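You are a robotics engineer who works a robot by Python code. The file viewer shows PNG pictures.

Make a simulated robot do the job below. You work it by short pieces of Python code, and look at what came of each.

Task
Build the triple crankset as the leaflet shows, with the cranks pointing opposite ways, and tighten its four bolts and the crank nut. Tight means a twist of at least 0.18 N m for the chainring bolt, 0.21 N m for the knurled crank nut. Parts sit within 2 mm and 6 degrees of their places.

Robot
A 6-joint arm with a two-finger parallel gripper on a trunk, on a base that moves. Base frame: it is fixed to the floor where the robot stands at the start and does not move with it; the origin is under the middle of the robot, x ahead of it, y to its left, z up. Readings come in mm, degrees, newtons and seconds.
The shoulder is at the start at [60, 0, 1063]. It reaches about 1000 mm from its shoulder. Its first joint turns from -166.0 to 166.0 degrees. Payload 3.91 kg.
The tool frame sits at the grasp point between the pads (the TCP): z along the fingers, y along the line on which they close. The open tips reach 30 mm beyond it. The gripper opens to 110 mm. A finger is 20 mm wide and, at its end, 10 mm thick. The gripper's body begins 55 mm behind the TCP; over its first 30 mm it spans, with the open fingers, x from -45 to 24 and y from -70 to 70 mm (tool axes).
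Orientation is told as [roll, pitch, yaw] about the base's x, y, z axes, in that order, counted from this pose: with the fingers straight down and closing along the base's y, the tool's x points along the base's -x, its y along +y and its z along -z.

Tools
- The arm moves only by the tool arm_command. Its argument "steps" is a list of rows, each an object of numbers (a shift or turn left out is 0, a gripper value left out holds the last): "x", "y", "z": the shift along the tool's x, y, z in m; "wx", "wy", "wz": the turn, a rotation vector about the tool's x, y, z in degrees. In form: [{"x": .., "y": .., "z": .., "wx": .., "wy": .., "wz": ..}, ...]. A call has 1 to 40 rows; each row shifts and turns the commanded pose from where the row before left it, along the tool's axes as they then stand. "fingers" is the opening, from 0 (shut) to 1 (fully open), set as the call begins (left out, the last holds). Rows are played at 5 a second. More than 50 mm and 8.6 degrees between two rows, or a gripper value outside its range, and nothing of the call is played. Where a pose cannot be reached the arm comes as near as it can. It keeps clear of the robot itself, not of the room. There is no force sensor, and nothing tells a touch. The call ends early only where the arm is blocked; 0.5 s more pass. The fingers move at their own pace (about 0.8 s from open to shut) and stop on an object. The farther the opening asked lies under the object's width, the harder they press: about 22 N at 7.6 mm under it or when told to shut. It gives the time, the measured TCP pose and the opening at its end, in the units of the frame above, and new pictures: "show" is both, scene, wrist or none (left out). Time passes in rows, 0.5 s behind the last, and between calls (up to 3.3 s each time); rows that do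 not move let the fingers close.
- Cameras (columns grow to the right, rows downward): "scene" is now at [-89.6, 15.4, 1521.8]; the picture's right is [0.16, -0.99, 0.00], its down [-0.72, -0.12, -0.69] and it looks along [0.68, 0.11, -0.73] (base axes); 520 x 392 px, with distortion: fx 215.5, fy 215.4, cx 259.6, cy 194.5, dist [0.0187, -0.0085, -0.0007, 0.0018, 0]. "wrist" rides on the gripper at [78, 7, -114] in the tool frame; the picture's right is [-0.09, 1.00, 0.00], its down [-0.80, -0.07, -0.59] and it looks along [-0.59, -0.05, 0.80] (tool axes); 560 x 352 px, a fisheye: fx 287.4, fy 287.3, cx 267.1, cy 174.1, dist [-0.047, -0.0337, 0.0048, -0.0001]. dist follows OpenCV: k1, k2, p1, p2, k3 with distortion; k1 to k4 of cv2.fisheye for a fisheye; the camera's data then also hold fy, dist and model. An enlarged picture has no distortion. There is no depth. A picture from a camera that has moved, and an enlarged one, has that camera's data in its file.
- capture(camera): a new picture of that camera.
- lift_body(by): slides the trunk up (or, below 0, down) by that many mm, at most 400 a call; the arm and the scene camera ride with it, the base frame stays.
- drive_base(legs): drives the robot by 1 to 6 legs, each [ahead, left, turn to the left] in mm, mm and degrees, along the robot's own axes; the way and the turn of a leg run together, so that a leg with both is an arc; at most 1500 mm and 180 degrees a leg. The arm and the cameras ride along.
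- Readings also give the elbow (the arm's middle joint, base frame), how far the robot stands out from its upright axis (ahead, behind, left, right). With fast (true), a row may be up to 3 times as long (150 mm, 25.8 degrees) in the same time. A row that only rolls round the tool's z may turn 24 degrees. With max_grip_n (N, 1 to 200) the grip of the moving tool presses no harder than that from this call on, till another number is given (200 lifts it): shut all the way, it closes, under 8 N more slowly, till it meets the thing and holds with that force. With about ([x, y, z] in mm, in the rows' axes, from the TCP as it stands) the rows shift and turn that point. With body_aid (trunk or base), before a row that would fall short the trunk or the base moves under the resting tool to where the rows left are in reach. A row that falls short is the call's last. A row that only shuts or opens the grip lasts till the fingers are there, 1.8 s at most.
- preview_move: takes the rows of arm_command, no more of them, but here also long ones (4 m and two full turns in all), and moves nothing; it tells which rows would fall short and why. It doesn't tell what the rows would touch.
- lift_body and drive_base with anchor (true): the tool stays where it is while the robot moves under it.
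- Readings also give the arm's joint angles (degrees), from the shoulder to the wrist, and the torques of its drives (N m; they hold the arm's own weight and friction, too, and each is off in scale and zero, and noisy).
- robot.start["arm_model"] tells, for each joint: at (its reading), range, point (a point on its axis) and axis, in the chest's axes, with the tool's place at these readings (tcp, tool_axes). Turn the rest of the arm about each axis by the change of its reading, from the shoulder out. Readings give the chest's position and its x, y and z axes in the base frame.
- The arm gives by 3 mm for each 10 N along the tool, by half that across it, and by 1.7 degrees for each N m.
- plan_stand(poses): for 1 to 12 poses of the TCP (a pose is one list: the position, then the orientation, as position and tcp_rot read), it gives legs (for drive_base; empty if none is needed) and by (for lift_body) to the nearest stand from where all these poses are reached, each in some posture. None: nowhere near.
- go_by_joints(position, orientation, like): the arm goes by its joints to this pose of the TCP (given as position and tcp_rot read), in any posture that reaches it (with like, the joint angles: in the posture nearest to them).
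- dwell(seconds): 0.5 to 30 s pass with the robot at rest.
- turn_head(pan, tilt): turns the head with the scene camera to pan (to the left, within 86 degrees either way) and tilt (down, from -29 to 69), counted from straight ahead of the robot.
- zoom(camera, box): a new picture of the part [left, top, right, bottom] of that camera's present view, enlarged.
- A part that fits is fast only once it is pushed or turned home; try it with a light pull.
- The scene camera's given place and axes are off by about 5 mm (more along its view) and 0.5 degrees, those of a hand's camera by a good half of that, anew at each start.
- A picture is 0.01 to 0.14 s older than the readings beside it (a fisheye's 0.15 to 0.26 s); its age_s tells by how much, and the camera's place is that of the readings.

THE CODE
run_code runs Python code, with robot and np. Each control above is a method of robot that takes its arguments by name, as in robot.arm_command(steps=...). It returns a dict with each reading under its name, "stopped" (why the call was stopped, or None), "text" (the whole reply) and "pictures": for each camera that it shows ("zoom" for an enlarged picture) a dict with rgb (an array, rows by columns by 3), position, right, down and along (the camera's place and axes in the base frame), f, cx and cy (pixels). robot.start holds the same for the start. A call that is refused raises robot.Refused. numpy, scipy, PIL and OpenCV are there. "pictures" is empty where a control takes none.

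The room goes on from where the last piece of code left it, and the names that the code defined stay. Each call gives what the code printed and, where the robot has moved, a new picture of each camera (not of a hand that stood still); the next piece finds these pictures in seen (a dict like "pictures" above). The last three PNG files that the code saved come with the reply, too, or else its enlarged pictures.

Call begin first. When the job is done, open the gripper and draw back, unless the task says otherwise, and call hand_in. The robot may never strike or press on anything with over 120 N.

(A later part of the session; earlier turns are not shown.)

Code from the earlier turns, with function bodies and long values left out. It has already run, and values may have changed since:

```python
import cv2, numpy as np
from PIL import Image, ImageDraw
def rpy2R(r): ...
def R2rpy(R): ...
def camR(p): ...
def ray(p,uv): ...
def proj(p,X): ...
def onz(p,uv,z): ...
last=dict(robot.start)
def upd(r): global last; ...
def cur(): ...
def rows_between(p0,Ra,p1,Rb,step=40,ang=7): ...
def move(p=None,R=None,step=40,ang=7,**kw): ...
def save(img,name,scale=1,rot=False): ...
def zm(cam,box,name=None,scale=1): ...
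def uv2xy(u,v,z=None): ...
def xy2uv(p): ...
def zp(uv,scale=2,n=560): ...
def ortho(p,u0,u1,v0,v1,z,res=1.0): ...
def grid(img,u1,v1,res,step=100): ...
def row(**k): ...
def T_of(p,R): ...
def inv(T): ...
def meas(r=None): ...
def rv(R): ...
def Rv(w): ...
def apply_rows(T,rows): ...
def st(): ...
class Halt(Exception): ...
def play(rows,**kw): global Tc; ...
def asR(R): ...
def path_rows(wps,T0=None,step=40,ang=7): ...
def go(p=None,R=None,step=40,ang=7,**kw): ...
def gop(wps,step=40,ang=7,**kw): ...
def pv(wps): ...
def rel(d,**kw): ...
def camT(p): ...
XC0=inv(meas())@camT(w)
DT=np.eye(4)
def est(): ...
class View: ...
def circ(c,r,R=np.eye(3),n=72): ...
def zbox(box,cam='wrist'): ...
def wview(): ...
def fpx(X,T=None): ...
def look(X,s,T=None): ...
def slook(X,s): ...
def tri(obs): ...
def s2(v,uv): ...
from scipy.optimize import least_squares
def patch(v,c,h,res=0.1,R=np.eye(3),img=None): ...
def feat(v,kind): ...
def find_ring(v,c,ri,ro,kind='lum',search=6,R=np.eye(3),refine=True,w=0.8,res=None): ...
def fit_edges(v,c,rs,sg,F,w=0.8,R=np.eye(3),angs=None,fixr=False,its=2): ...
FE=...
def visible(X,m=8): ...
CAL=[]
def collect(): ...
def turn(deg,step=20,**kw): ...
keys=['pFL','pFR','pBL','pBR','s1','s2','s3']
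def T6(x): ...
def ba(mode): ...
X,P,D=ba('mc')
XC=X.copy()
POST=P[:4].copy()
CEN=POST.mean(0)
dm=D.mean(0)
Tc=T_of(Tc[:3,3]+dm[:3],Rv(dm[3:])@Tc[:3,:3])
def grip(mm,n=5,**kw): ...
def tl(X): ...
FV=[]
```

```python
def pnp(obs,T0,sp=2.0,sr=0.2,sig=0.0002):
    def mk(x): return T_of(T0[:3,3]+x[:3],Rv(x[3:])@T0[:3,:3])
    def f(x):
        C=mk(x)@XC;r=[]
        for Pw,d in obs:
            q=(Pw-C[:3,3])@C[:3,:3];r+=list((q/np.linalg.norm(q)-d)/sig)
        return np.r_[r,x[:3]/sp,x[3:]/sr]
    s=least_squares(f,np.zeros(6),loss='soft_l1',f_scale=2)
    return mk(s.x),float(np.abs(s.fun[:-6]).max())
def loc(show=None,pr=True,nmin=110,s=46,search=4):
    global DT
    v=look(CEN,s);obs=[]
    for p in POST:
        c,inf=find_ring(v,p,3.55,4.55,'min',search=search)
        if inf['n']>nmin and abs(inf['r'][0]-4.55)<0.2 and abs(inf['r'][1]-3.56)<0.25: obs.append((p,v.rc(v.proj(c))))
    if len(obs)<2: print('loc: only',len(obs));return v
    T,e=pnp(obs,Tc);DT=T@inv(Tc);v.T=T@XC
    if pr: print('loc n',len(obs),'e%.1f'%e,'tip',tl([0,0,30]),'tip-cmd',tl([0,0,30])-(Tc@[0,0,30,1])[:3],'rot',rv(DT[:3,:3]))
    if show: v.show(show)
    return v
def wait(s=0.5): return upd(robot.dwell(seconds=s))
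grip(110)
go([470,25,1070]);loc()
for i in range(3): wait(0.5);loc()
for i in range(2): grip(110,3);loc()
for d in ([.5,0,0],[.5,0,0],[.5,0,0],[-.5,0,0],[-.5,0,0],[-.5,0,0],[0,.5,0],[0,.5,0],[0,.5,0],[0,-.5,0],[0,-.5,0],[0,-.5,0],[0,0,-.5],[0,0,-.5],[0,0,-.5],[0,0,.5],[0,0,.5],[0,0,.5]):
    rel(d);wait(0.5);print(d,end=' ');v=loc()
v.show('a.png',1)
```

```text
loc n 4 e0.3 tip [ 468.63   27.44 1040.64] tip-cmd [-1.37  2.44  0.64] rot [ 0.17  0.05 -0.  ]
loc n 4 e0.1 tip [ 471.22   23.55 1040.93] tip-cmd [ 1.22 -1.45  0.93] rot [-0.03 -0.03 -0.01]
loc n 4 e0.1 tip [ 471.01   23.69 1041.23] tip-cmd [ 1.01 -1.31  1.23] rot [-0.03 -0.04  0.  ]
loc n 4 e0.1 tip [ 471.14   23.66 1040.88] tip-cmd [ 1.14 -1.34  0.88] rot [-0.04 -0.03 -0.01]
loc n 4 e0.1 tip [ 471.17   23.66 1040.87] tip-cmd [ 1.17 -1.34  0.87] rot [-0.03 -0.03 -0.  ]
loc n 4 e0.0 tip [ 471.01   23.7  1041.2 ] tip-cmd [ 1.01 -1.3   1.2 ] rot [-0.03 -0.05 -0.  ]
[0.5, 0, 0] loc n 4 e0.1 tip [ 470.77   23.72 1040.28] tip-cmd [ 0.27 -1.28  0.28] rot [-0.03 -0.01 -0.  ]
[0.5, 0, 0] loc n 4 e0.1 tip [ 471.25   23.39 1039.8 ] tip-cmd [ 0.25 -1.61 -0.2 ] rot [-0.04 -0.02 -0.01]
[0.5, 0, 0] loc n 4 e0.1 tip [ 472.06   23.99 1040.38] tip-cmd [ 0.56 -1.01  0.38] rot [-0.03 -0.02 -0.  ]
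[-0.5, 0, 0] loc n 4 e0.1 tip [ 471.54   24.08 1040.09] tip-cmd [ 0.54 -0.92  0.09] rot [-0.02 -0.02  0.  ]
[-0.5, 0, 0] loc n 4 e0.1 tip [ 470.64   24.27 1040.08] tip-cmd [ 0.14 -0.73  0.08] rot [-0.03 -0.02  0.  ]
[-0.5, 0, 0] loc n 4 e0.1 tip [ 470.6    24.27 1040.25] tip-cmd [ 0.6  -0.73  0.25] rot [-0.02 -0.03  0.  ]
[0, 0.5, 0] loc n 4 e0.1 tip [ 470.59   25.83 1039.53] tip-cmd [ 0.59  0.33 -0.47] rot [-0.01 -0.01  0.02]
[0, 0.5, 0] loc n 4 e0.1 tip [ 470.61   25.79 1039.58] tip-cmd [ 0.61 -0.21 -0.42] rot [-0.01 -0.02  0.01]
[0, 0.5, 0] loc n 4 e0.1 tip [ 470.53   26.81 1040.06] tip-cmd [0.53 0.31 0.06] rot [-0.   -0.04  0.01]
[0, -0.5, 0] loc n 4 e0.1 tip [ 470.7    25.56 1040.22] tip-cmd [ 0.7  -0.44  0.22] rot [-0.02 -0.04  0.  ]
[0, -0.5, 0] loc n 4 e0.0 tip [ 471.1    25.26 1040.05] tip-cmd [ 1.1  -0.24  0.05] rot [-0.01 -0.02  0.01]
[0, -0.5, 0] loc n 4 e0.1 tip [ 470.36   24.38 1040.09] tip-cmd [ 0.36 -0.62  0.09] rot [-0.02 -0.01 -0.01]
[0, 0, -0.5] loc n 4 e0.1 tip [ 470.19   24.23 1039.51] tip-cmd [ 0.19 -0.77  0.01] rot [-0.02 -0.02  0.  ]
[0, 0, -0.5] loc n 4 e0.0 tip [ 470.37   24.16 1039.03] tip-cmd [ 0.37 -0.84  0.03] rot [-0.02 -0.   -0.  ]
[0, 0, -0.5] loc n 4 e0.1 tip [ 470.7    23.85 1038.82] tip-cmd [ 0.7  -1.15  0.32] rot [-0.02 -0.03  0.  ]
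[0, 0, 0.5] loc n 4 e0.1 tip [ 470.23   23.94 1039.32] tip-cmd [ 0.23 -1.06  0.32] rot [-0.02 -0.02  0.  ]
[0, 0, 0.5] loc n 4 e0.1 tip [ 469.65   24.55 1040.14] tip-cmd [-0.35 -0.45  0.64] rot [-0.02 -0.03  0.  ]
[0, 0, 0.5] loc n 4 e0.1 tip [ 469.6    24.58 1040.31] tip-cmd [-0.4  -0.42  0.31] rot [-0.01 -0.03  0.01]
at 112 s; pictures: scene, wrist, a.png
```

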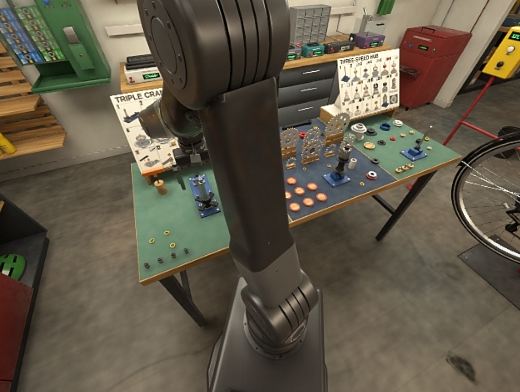

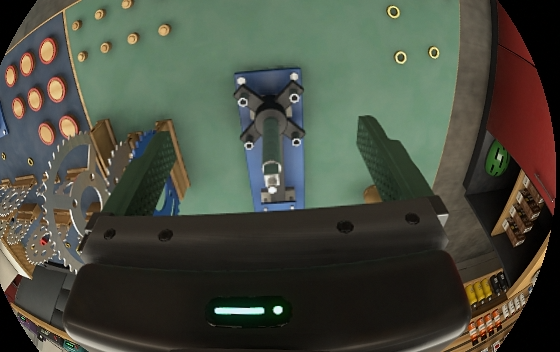

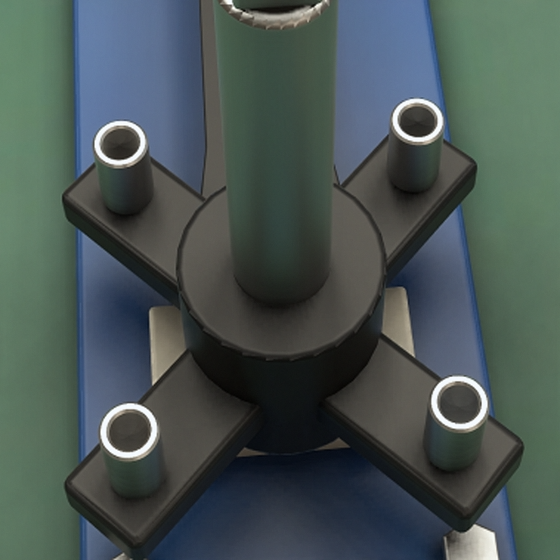

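```python
go([420,25,1060],[0,-25,0]);wait();v=loc()
def hz(v,uv,c=None,scale=2):
    # height at which the ray through a shown pixel passes nearest to the vertical through c
    c=CEN if c is None else np.array(c,float);d=v.ray(v.px(uv,scale));o=v.T[:3,3]
    t=np.dot(c[:2]-o[:2],d[:2])/np.dot(d[:2],d[:2]);X=o+t*d;return X[2],np.linalg.norm(X[:2]-c[:2])
B1=look([CEN[0],CEN[1],1003],30);B2=look([CEN[0],CEN[1],895],55)
C=lambda z:[CEN[0],CEN[1],z]
B1.show('a.png',curves=[circ(C(992),8.5),circ(C(1020),4)]);B2.show('b.png',curves=[circ(C(911),18),circ(C(911),8.5)]+[circ([p[0],p[1],890],5) for p in POST])
```

```text
loc n 4 e0.1 tip [ 432.89   24.05 1031.94] tip-cmd [ 0.21 -0.95 -0.87] rot [-0.03  0.02 -0.07]
at 114 s; pictures: scene, wrist, a.png, b.png
```

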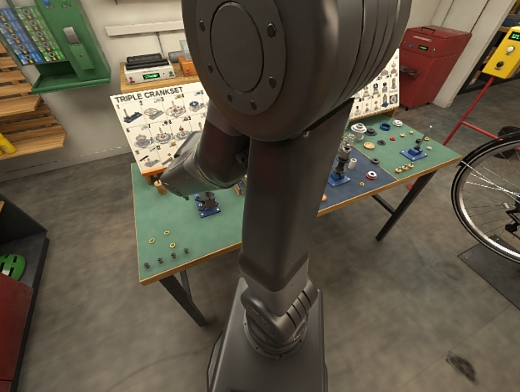

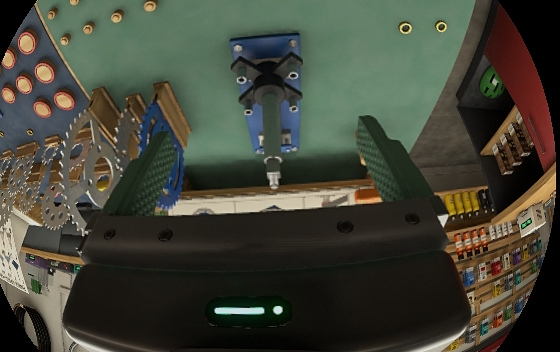

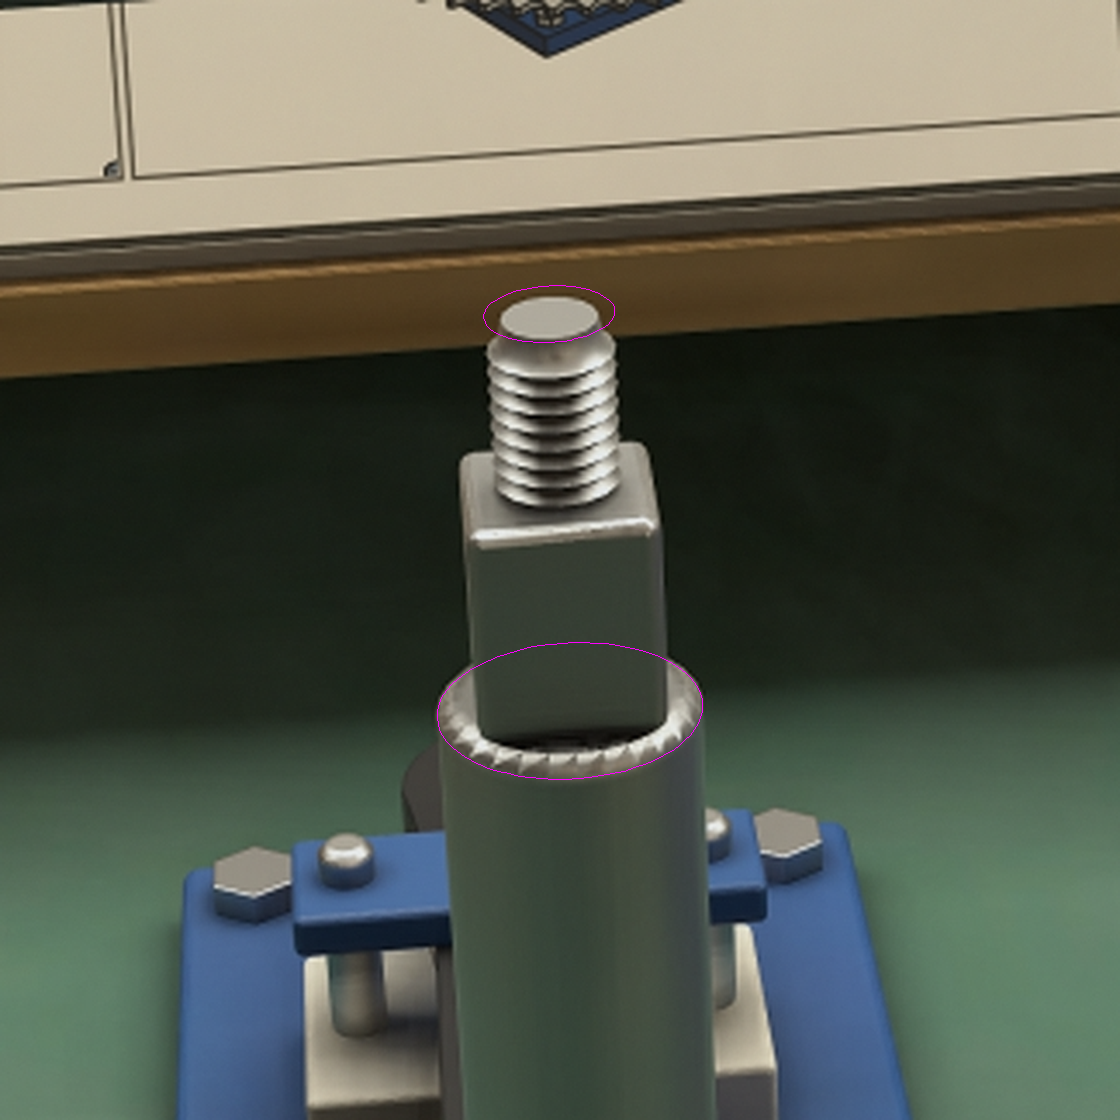

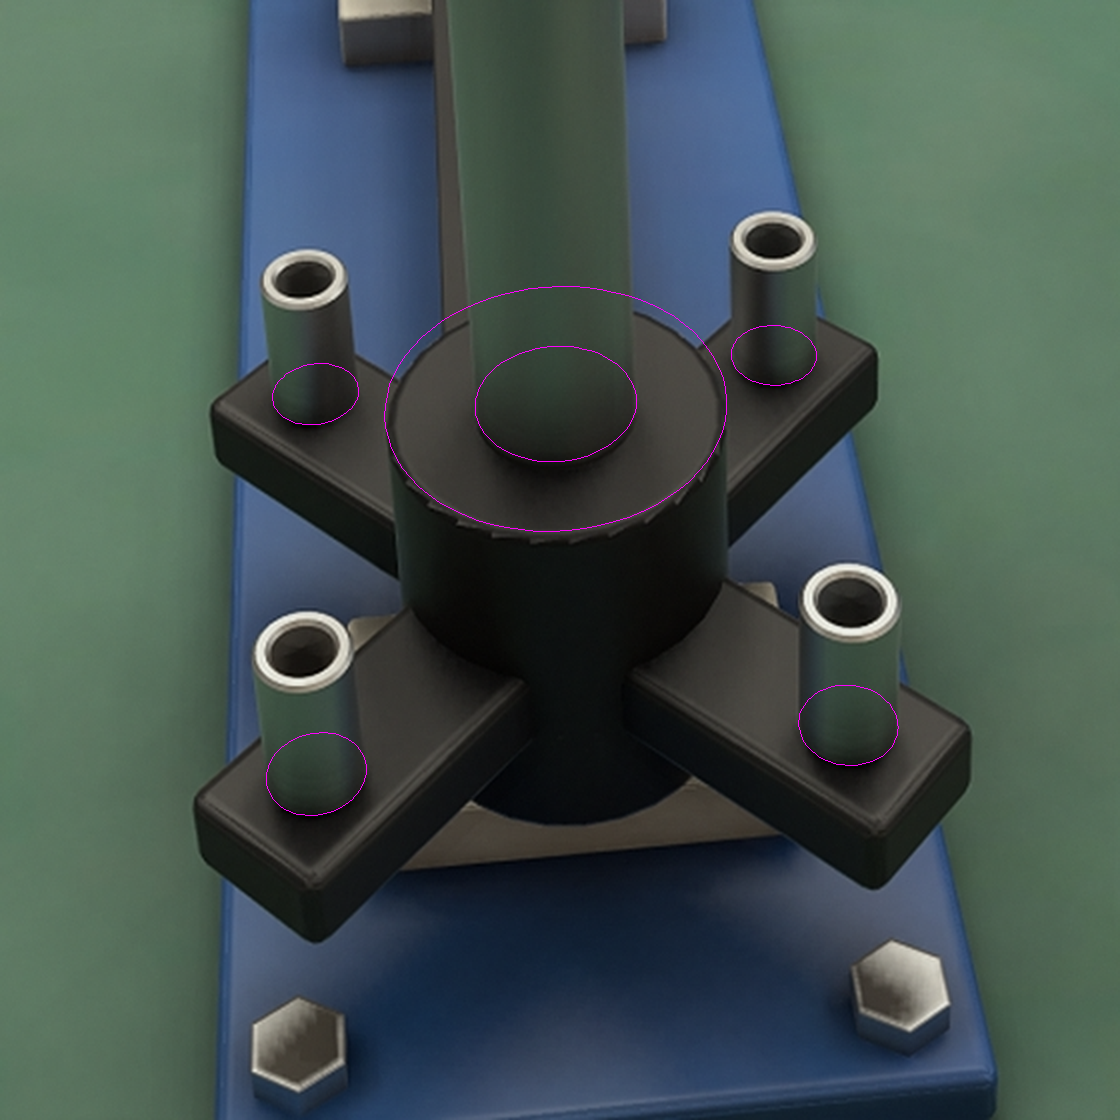

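```python
print(hz(B1,(550,318)),hz(B1,(557,490)),hz(B2,(557,420)))
go([450,25,1140],[0,0,0]);go([590,-10,1140],[0,-15,-90]);wait();st()
R1=look([600,-170,950],150);R1.show('a.png')
go([560,-170,1170],[0,0,0]);wait();st()
R2=look([600,-170,950],130);R2.show('b.png')
```

```text
(np.float64(1019.7145110696997), np.float64(0.03036338786502647)) (np.float64(1007.8727368659268), np.float64(0.09070922627598871)) (np.float64(908.5458968770347), np.float64(0.03632469531844053))
t119 cmd [ 590.  -10. 1140.] [ -0. -15. -90.] | meas-cmd [-0.28 -1.34  0.3 ] [0.2 0.  0.2] gap 109.8 J [-48.5, 33.6, 0.0, 68.9, -14.6, 81.5, 107.1]
t123 cmd [ 560. -170. 1170.] [-0.  0.  0.] | meas-cmd [-1.26 -0.4   0.4 ] [ 0.2 -0.1 -0.1] gap 109.8 J [-25.8, 29.6, 0.0, 66.1, 0.3, 84.2, -8.0]
at 123 s; pictures: scene, wrist, a.png, b.png
```

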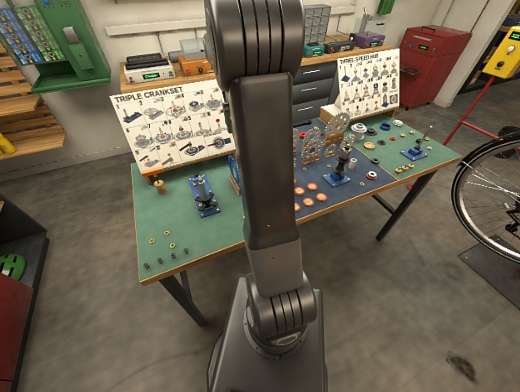

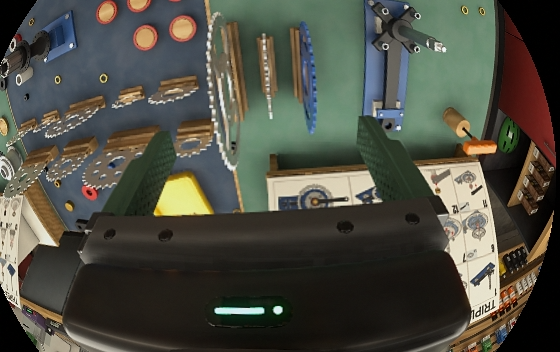

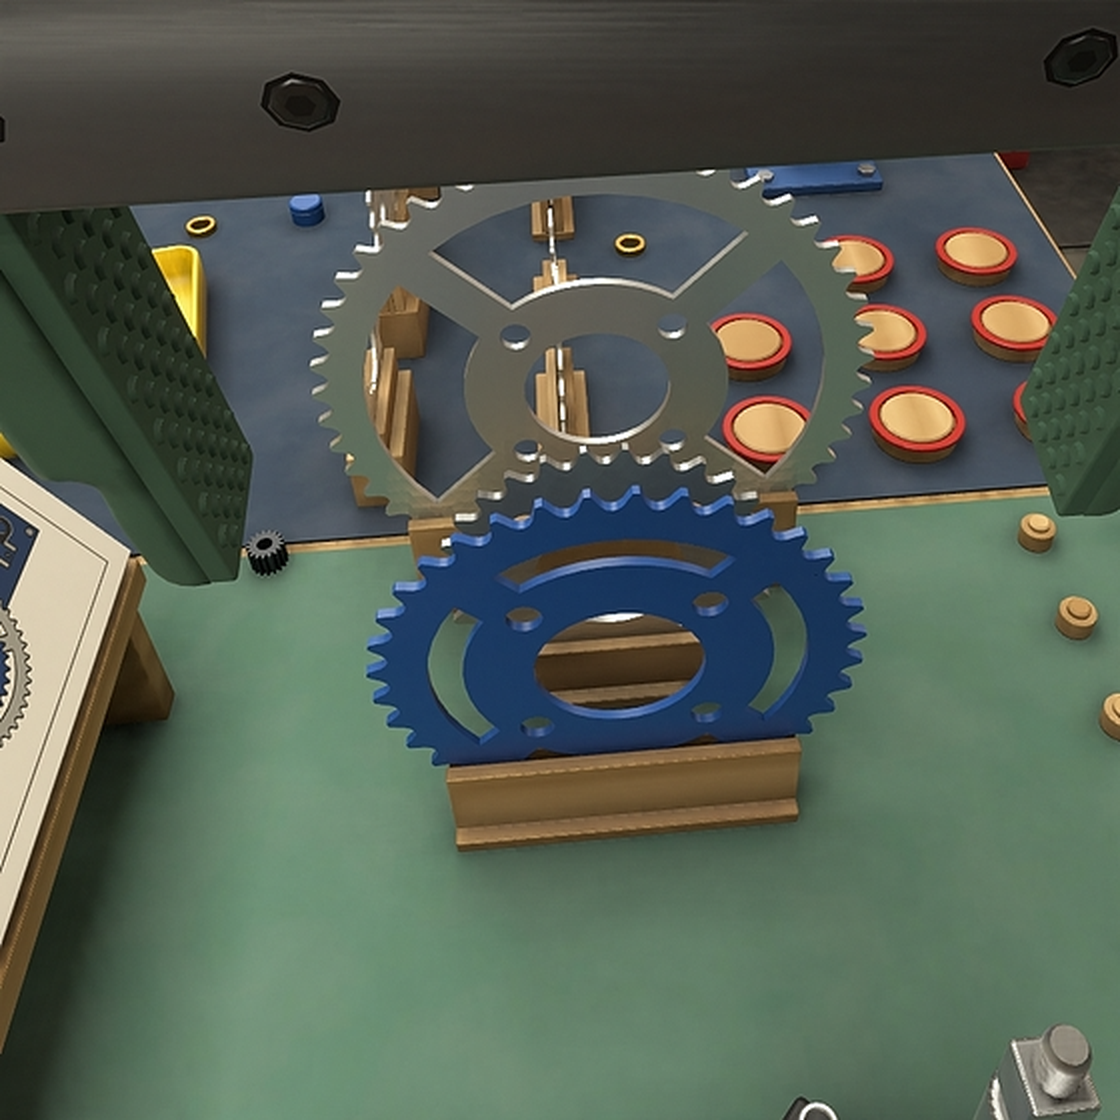

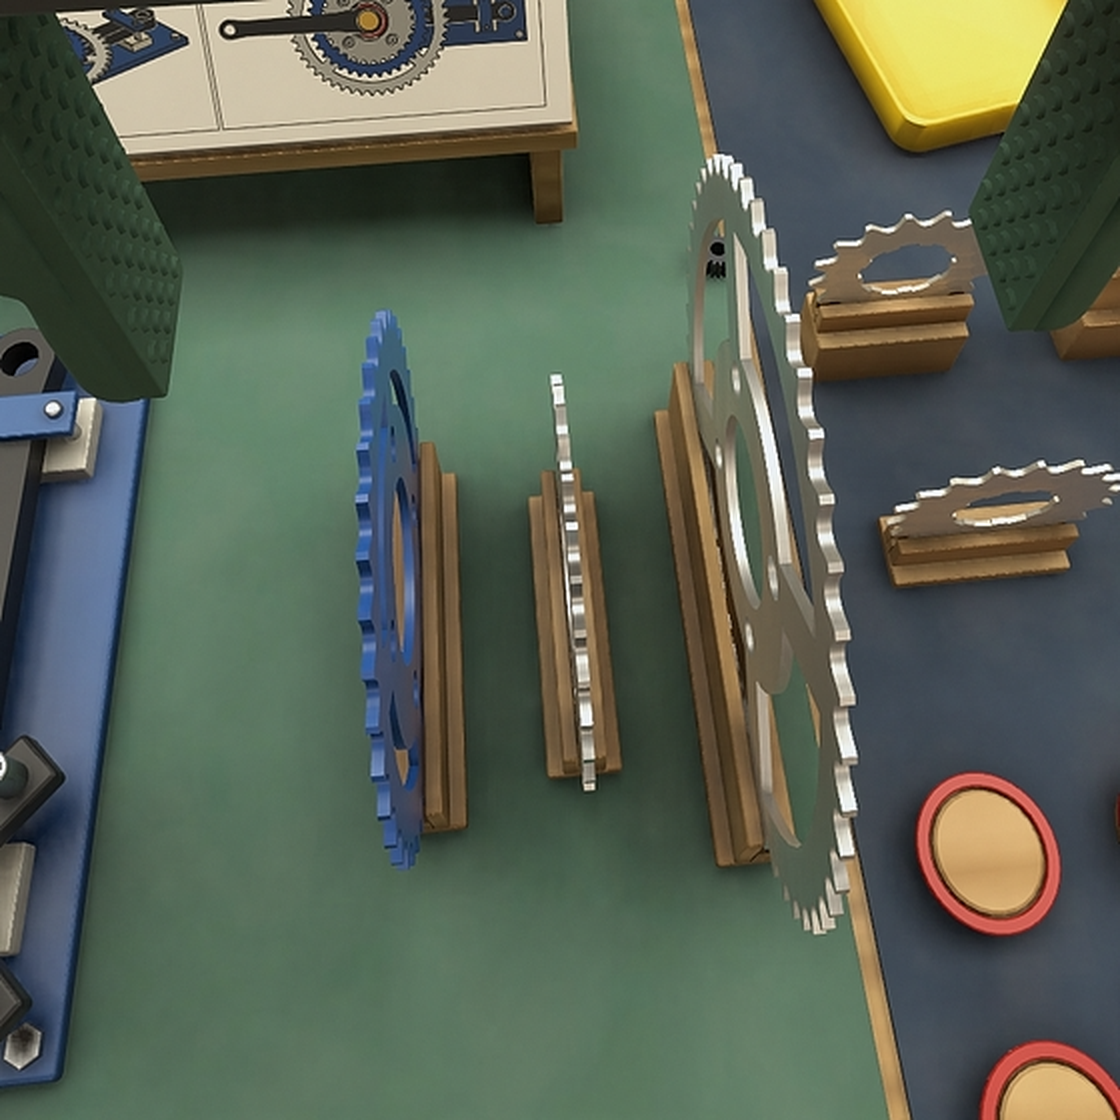

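```python
for nm,a,b in [('big hole TB',(516,337),(736,377)),('big hole TF',(672,325),(772,580)),('big hole BB',(527,449),(718,455)),('big hole BF',(672,437),(749,637)),('big win corner',(430,253),(735,235)),('rack blue front bottom',(797,820),(424,831))]:
    print(nm,tri([s2(R1,a),s2(R2,b)]))
for uv in [(548,777),(620,770),(718,864),(466,827),(530,497),(456,475),(655,412)]: print(uv,R2.onz(R2.px(uv),853))
RV=np.array([[1,0,0],[0,0,1],[0,-1,0]]).T*1.0   # ring plane: x=u, y=z
def orthoimg(v,c,h,res,R,name,step=10):
    Pp,g=patch(v,c,h,res,R)   # index i along R[:,0], j along R[:,1]
    im=Image.fromarray(np.ascontiguousarray(Pp.transpose(1,0,2)[::-1]));d=ImageDraw.Draw(im);n=len(g)
    for t in np.arange(-np.floor(h/step)*step,h+1e-6,step):
        k=(t+h)/res
        d.line([(k,n-8),(k,n)],fill=(255,255,0));d.text((k+1,n-20),'%g'%t,fill=(255,255,0));d.line([(0,n-1-k),(8,n-1-k)],fill=(255,255,0));d.text((10,n-6-k),'%g'%t,fill=(255,255,0))
    d.line([(n/2-5,n/2),(n/2+5,n/2)],fill=(255,0,0));d.line([(n/2,n/2-5),(n/2,n/2+5)],fill=(255,0,0))
    im.save(name);return im
orthoimg(R1,[600,-215,955],110,0.2,RV,'a.png');orthoimg(R1,[600,-115,935],110,0.2,RV,'b.png')
```

```text
big hole TB (array([ 619.31, -218.74,  980.94]), array([0.97, 0.97]))
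big hole TF (array([ 565.39, -218.79,  980.98]), array([0.25, 0.25]))
big hole BB (array([ 619.27, -219.07,  927.67]), array([0.47, 0.47]))
big hole BF (array([ 565.5 , -219.33,  927.99]), array([0.34, 0.34]))
big win corner (array([ 643.15, -218.69, 1017.02]), array([0.27, 0.27]))
rack blue front bottom (array([ 535.08, -117.7 ,  837.34]), array([2.95, 2.95]))
(548, 777) [ 547.43 -160.12  853.  ]
(620, 770) [ 547.45 -183.28  853.  ]
(718, 864) [ 519.01 -210.51  853.  ]
(466, 827) [ 535.67 -133.54  853.  ]
(530, 497) [ 639.3  -160.28  853.  ]
(456, 475) [ 649.94 -133.58  853.  ]
(655, 412) [ 668.33 -209.96  853.  ]
at 123 s; pictures: a.png, b.png
```

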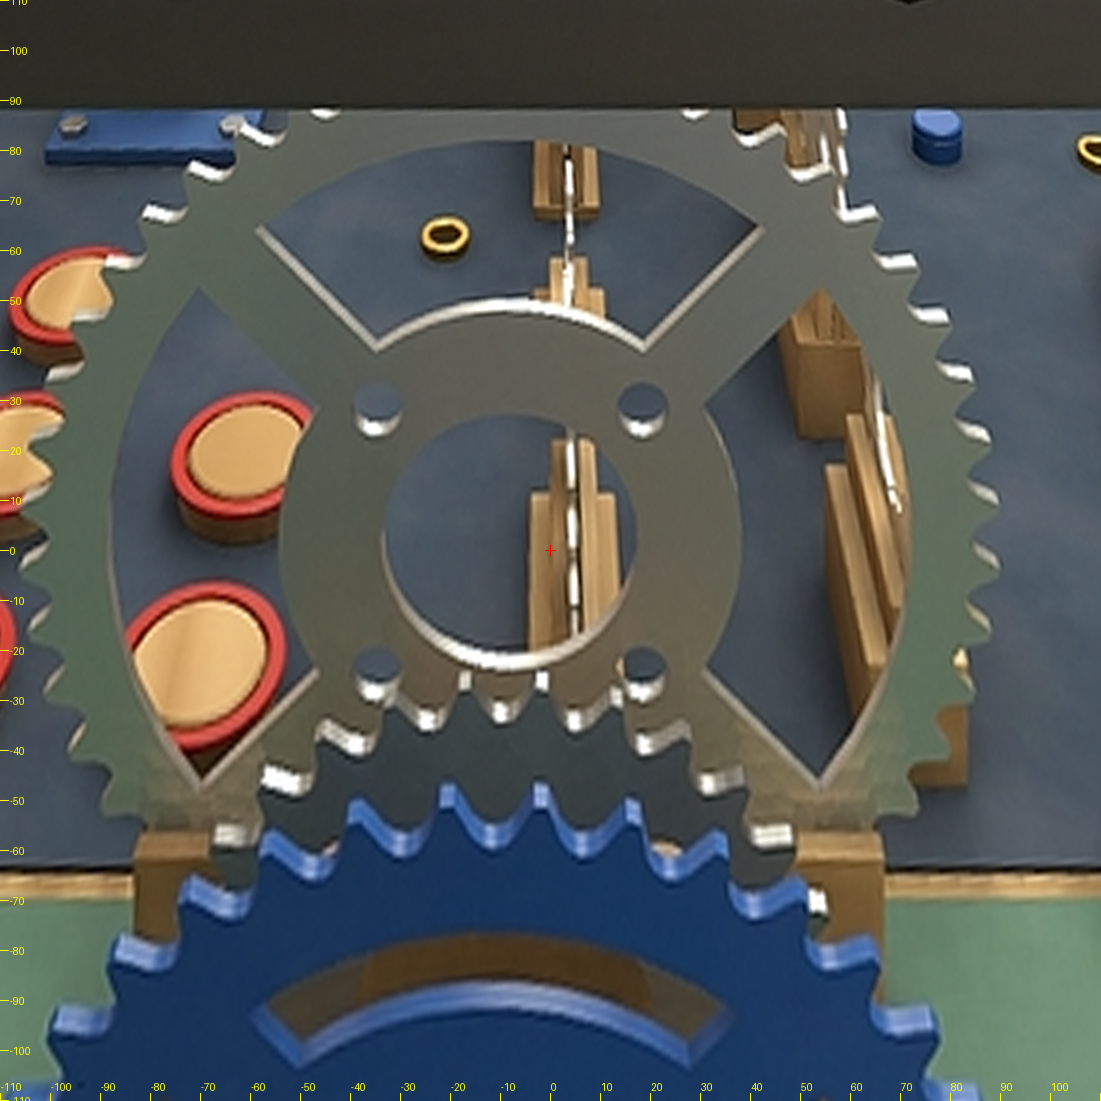

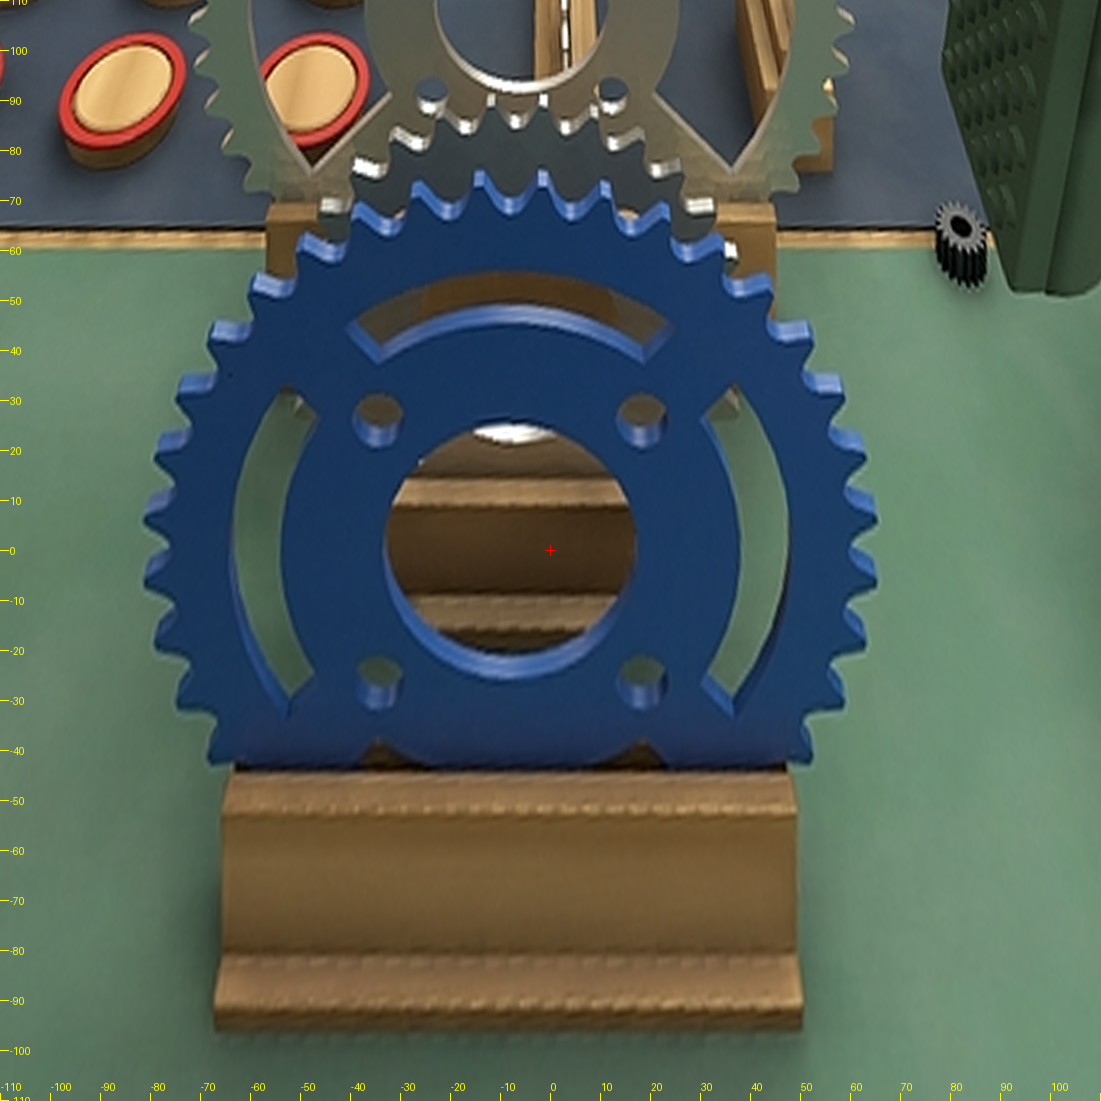

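```python
go([520,100,1170],[0,0,0]);grip(0,6);wait()
va=zbox([60,170,160,270]);vb=zbox([390,160,490,260]);va.show('a.png',1);vb.show('b.png',1)
def Rtool(zdir,ydir):
    z=np.array(zdir,float);z/=np.linalg.norm(z);y=np.array(ydir,float);y-=z*(y@z);y/=np.linalg.norm(y);return np.stack([np.cross(y,z),y,z],1)
RH=Rtool([0,-1,0],[0,0,1])
pv([([520,100,1170],[0,0,-90]),([520,100,1170],[0,0,-179]),([528,136,1100],RH),([528,136,925],RH)])
pv([([520,100,1170],[0,0,90]),([520,100,1170],[0,0,179]),([528,136,1100],RH),([528,136,925],RH)])
pv([([528,136,1100],Rtool([0,-1,0],[0,0,-1])),([528,136,925],None)])
```

```text
would fall short: row 5, 6, 7, 8, 9 (row 5: joint 6 at its end (1 is at the shoulder); short by 1.0 mm and 30.0 degrees; another posture of the arm reaches the last pose; with body_aid the robot looks for a place from which the rows are in reach)
would fall short: row 8, 9 (row 8: joint 5 at its end (1 is at the shoulder); short by 6.0 mm and 7.0 degrees; another posture of the arm reaches the last pose; with body_aid the robot looks for a place from which the rows are in reach)
would fall short: row 2, 3 (row 2: joint 5 at its end (1 is at the shoulder); short by 6.0 mm and 7.0 degrees; another posture of the arm reaches the last pose; with body_aid the robot looks for a place from which the rows are in reach)
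at 128 s; pictures: scene, wrist, a.png, b.png
```

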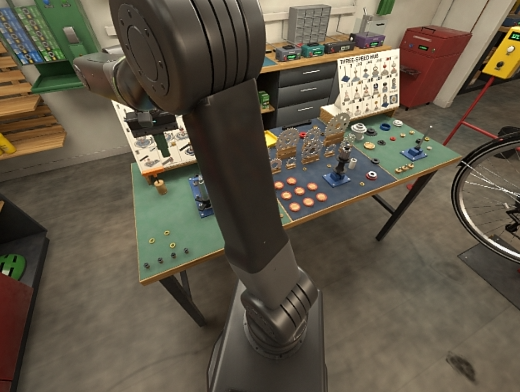

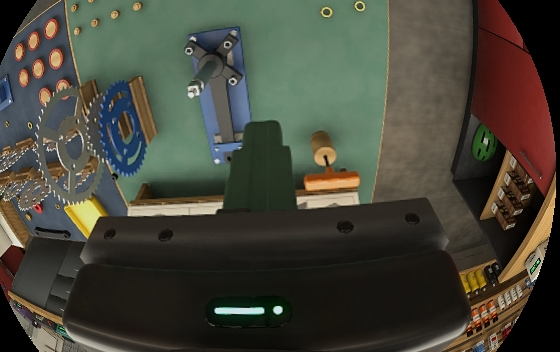

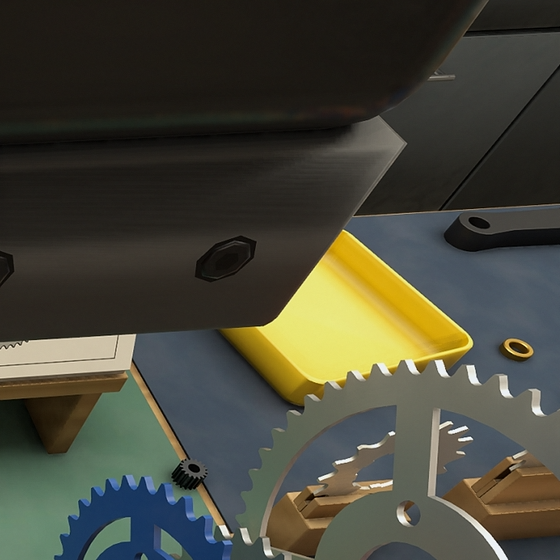

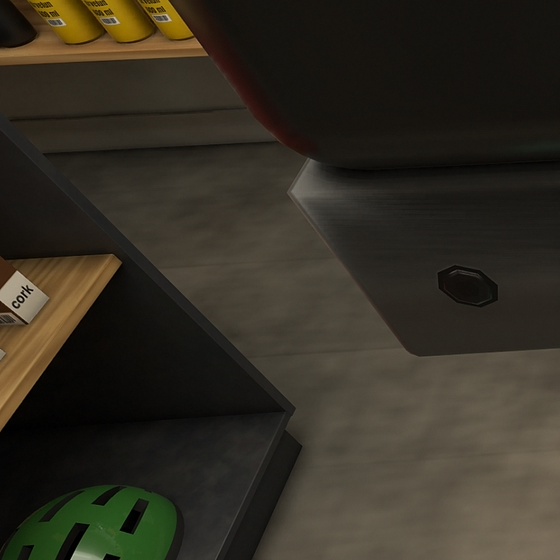

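```python
def tray(v,uv,scale=1): return XC[:3,:3]@v.rc(v.px(uv,scale))
o=XC[:3,3]
for a,b in [((268,324),(413,355)),((407,144),(288,193)),((380,116),(312,158))]:
    da,db=tray(va,a),tray(vb,b)
    t=-2*o[1]/(da[1]/da[0]+db[1]/db[0]);print('sym',o+da/da[0]*t,o+db/db[0]*t,' x=24:',o+da/da[0]*(24-o[0]),o+db/db[0]*(24-o[0]))
go([500,230,1150],[0,0,60]);wait();st()
s1=slook(tl([0,0,-60]),130);s1.show('a.png',curves=[tl([[24,-70,-55],[24,70,-55],[-45,70,-55],[-45,-70,-55],[24,-70,-55]])],pts=[tl([0,0,30]),tl(XC[:3,3])])
go([500,230,1150],[0,0,150]);wait();st()
s1=slook(tl([0,0,-60]),130);s1.show('b.png',curves=[tl([[24,-70,-55],[24,70,-55],[-45,70,-55],[-45,-70,-55],[24,-70,-55]])],pts=[tl([0,0,30]),tl(XC[:3,3])])
```

```text
sym [ 23.59 -54.59 -55.9 ] [ 23.59  54.59 -55.94]  x=24: [ 24.   -54.15 -56.32] [ 24.    54.27 -56.36]
sym [ 24.35 -54.23 -74.92] [ 24.35  54.23 -74.92]  x=24: [ 24.   -54.61 -74.67] [ 24.    54.51 -74.68]
sym [ 23.16 -51.67 -76.61] [ 23.16  51.67 -77.02]  x=24: [ 24.   -50.79 -77.16] [ 24.    51.05 -77.57]
t130 cmd [ 500.  230. 1150.] [ 0.  0. 60.] | meas-cmd [-2.27  2.04  1.7 ] [ 0.09 -0.05 -0.  ] gap 0.1 J [-71.7, 29.3, 0.0, 69.6, 0.0, 81.0, -22.2]
t134 cmd [ 500.  230. 1150.] [  0.   0. 150.] | meas-cmd [ 0.02 -0.83 -1.2 ] [ 0.04 -0.14  0.  ] gap 0.1 J [-71.3, 29.5, 0.0, 69.7, -0.1, 80.7, -112.5]
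at 135 s; pictures: scene, wrist, a.png, b.png
```

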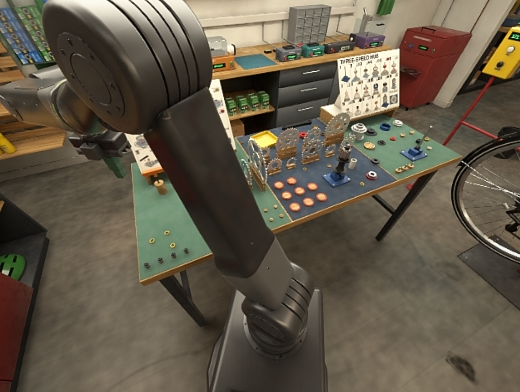

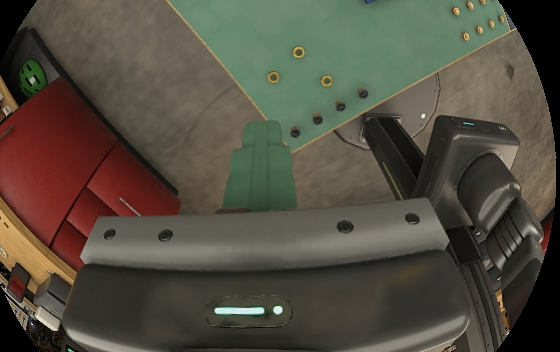

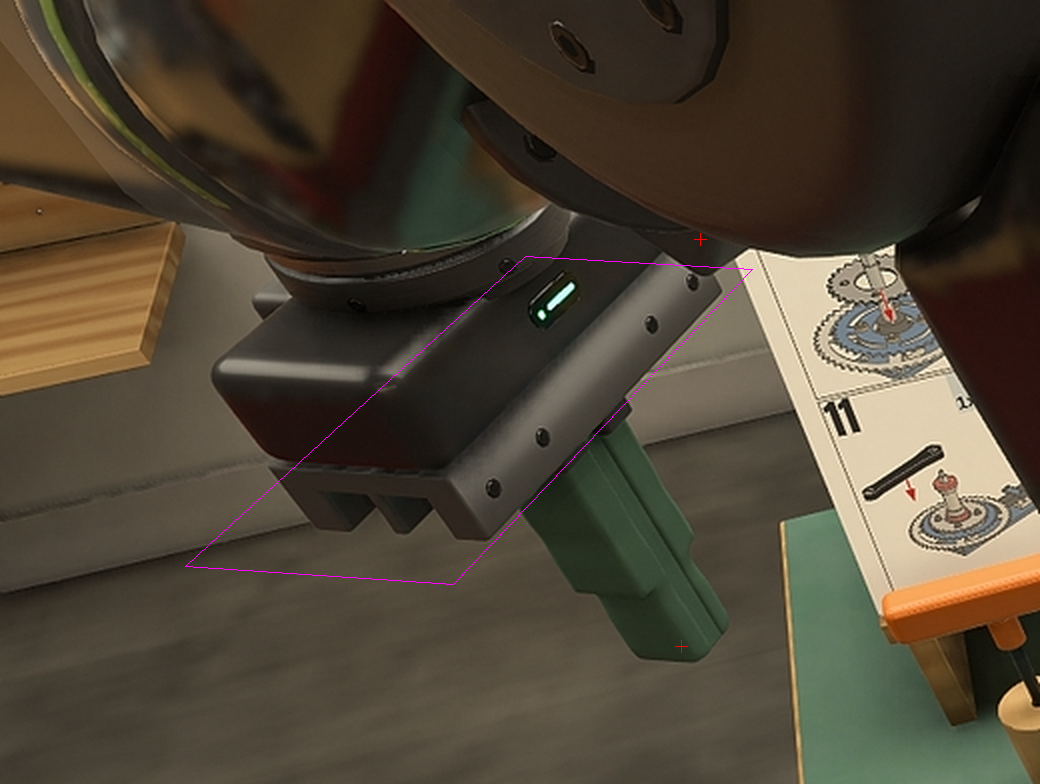

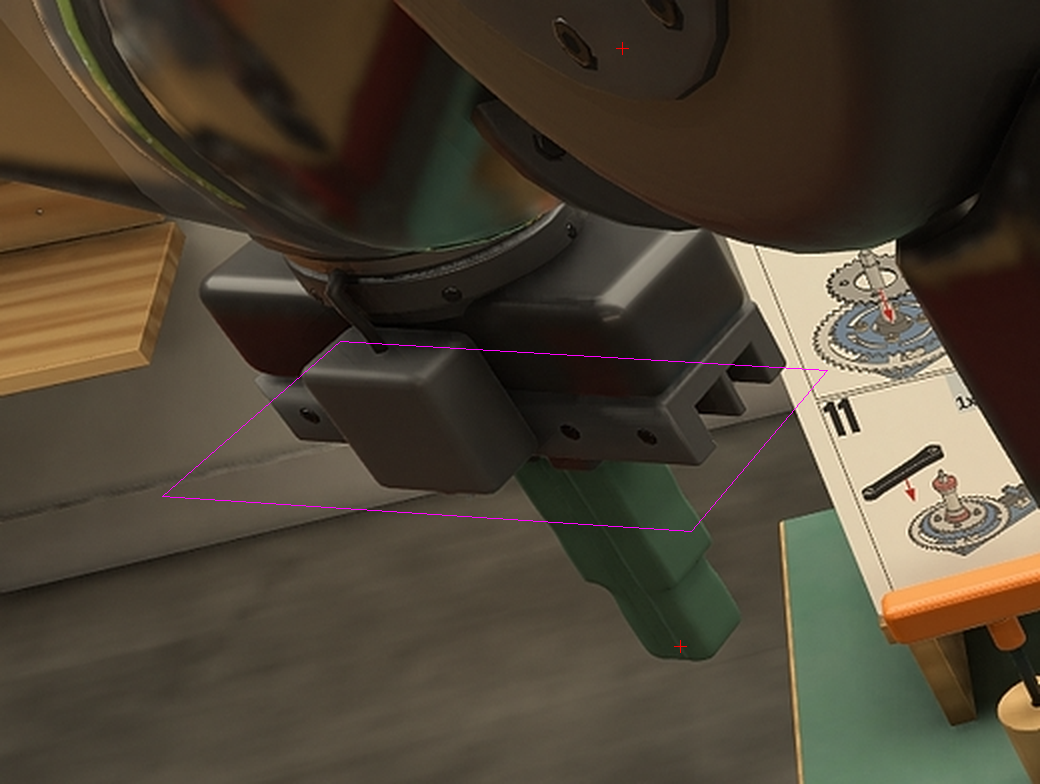

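```python
go([500,230,1150],[0,0,-10]);wait();st()
s1=slook(tl([30,0,-90]),130);s1.show('a.png',pts=[tl([0,0,30]),tl(XC[:3,3])])
go([480,-100,1200],[0,0,0])
r=upd(robot.turn_head(pan=86,tilt=55));p=r['pictures']['scene']
save(grid(ortho(p,-800,1000,-600,1400,0,2.0),1000,1400,2.0,200),'b.png')
```

```text
t140 cmd [ 500.  230. 1150.] [  0.   0. -10.] | meas-cmd [ 1.02  0.67 -0.2 ] [-0.2   0.03  0.2 ] gap 0.1 J [-71.4, 29.6, 0.0, 69.4, -0.1, 81.0, 47.3]
at 144 s; pictures: scene, wrist, a.png, b.png
```

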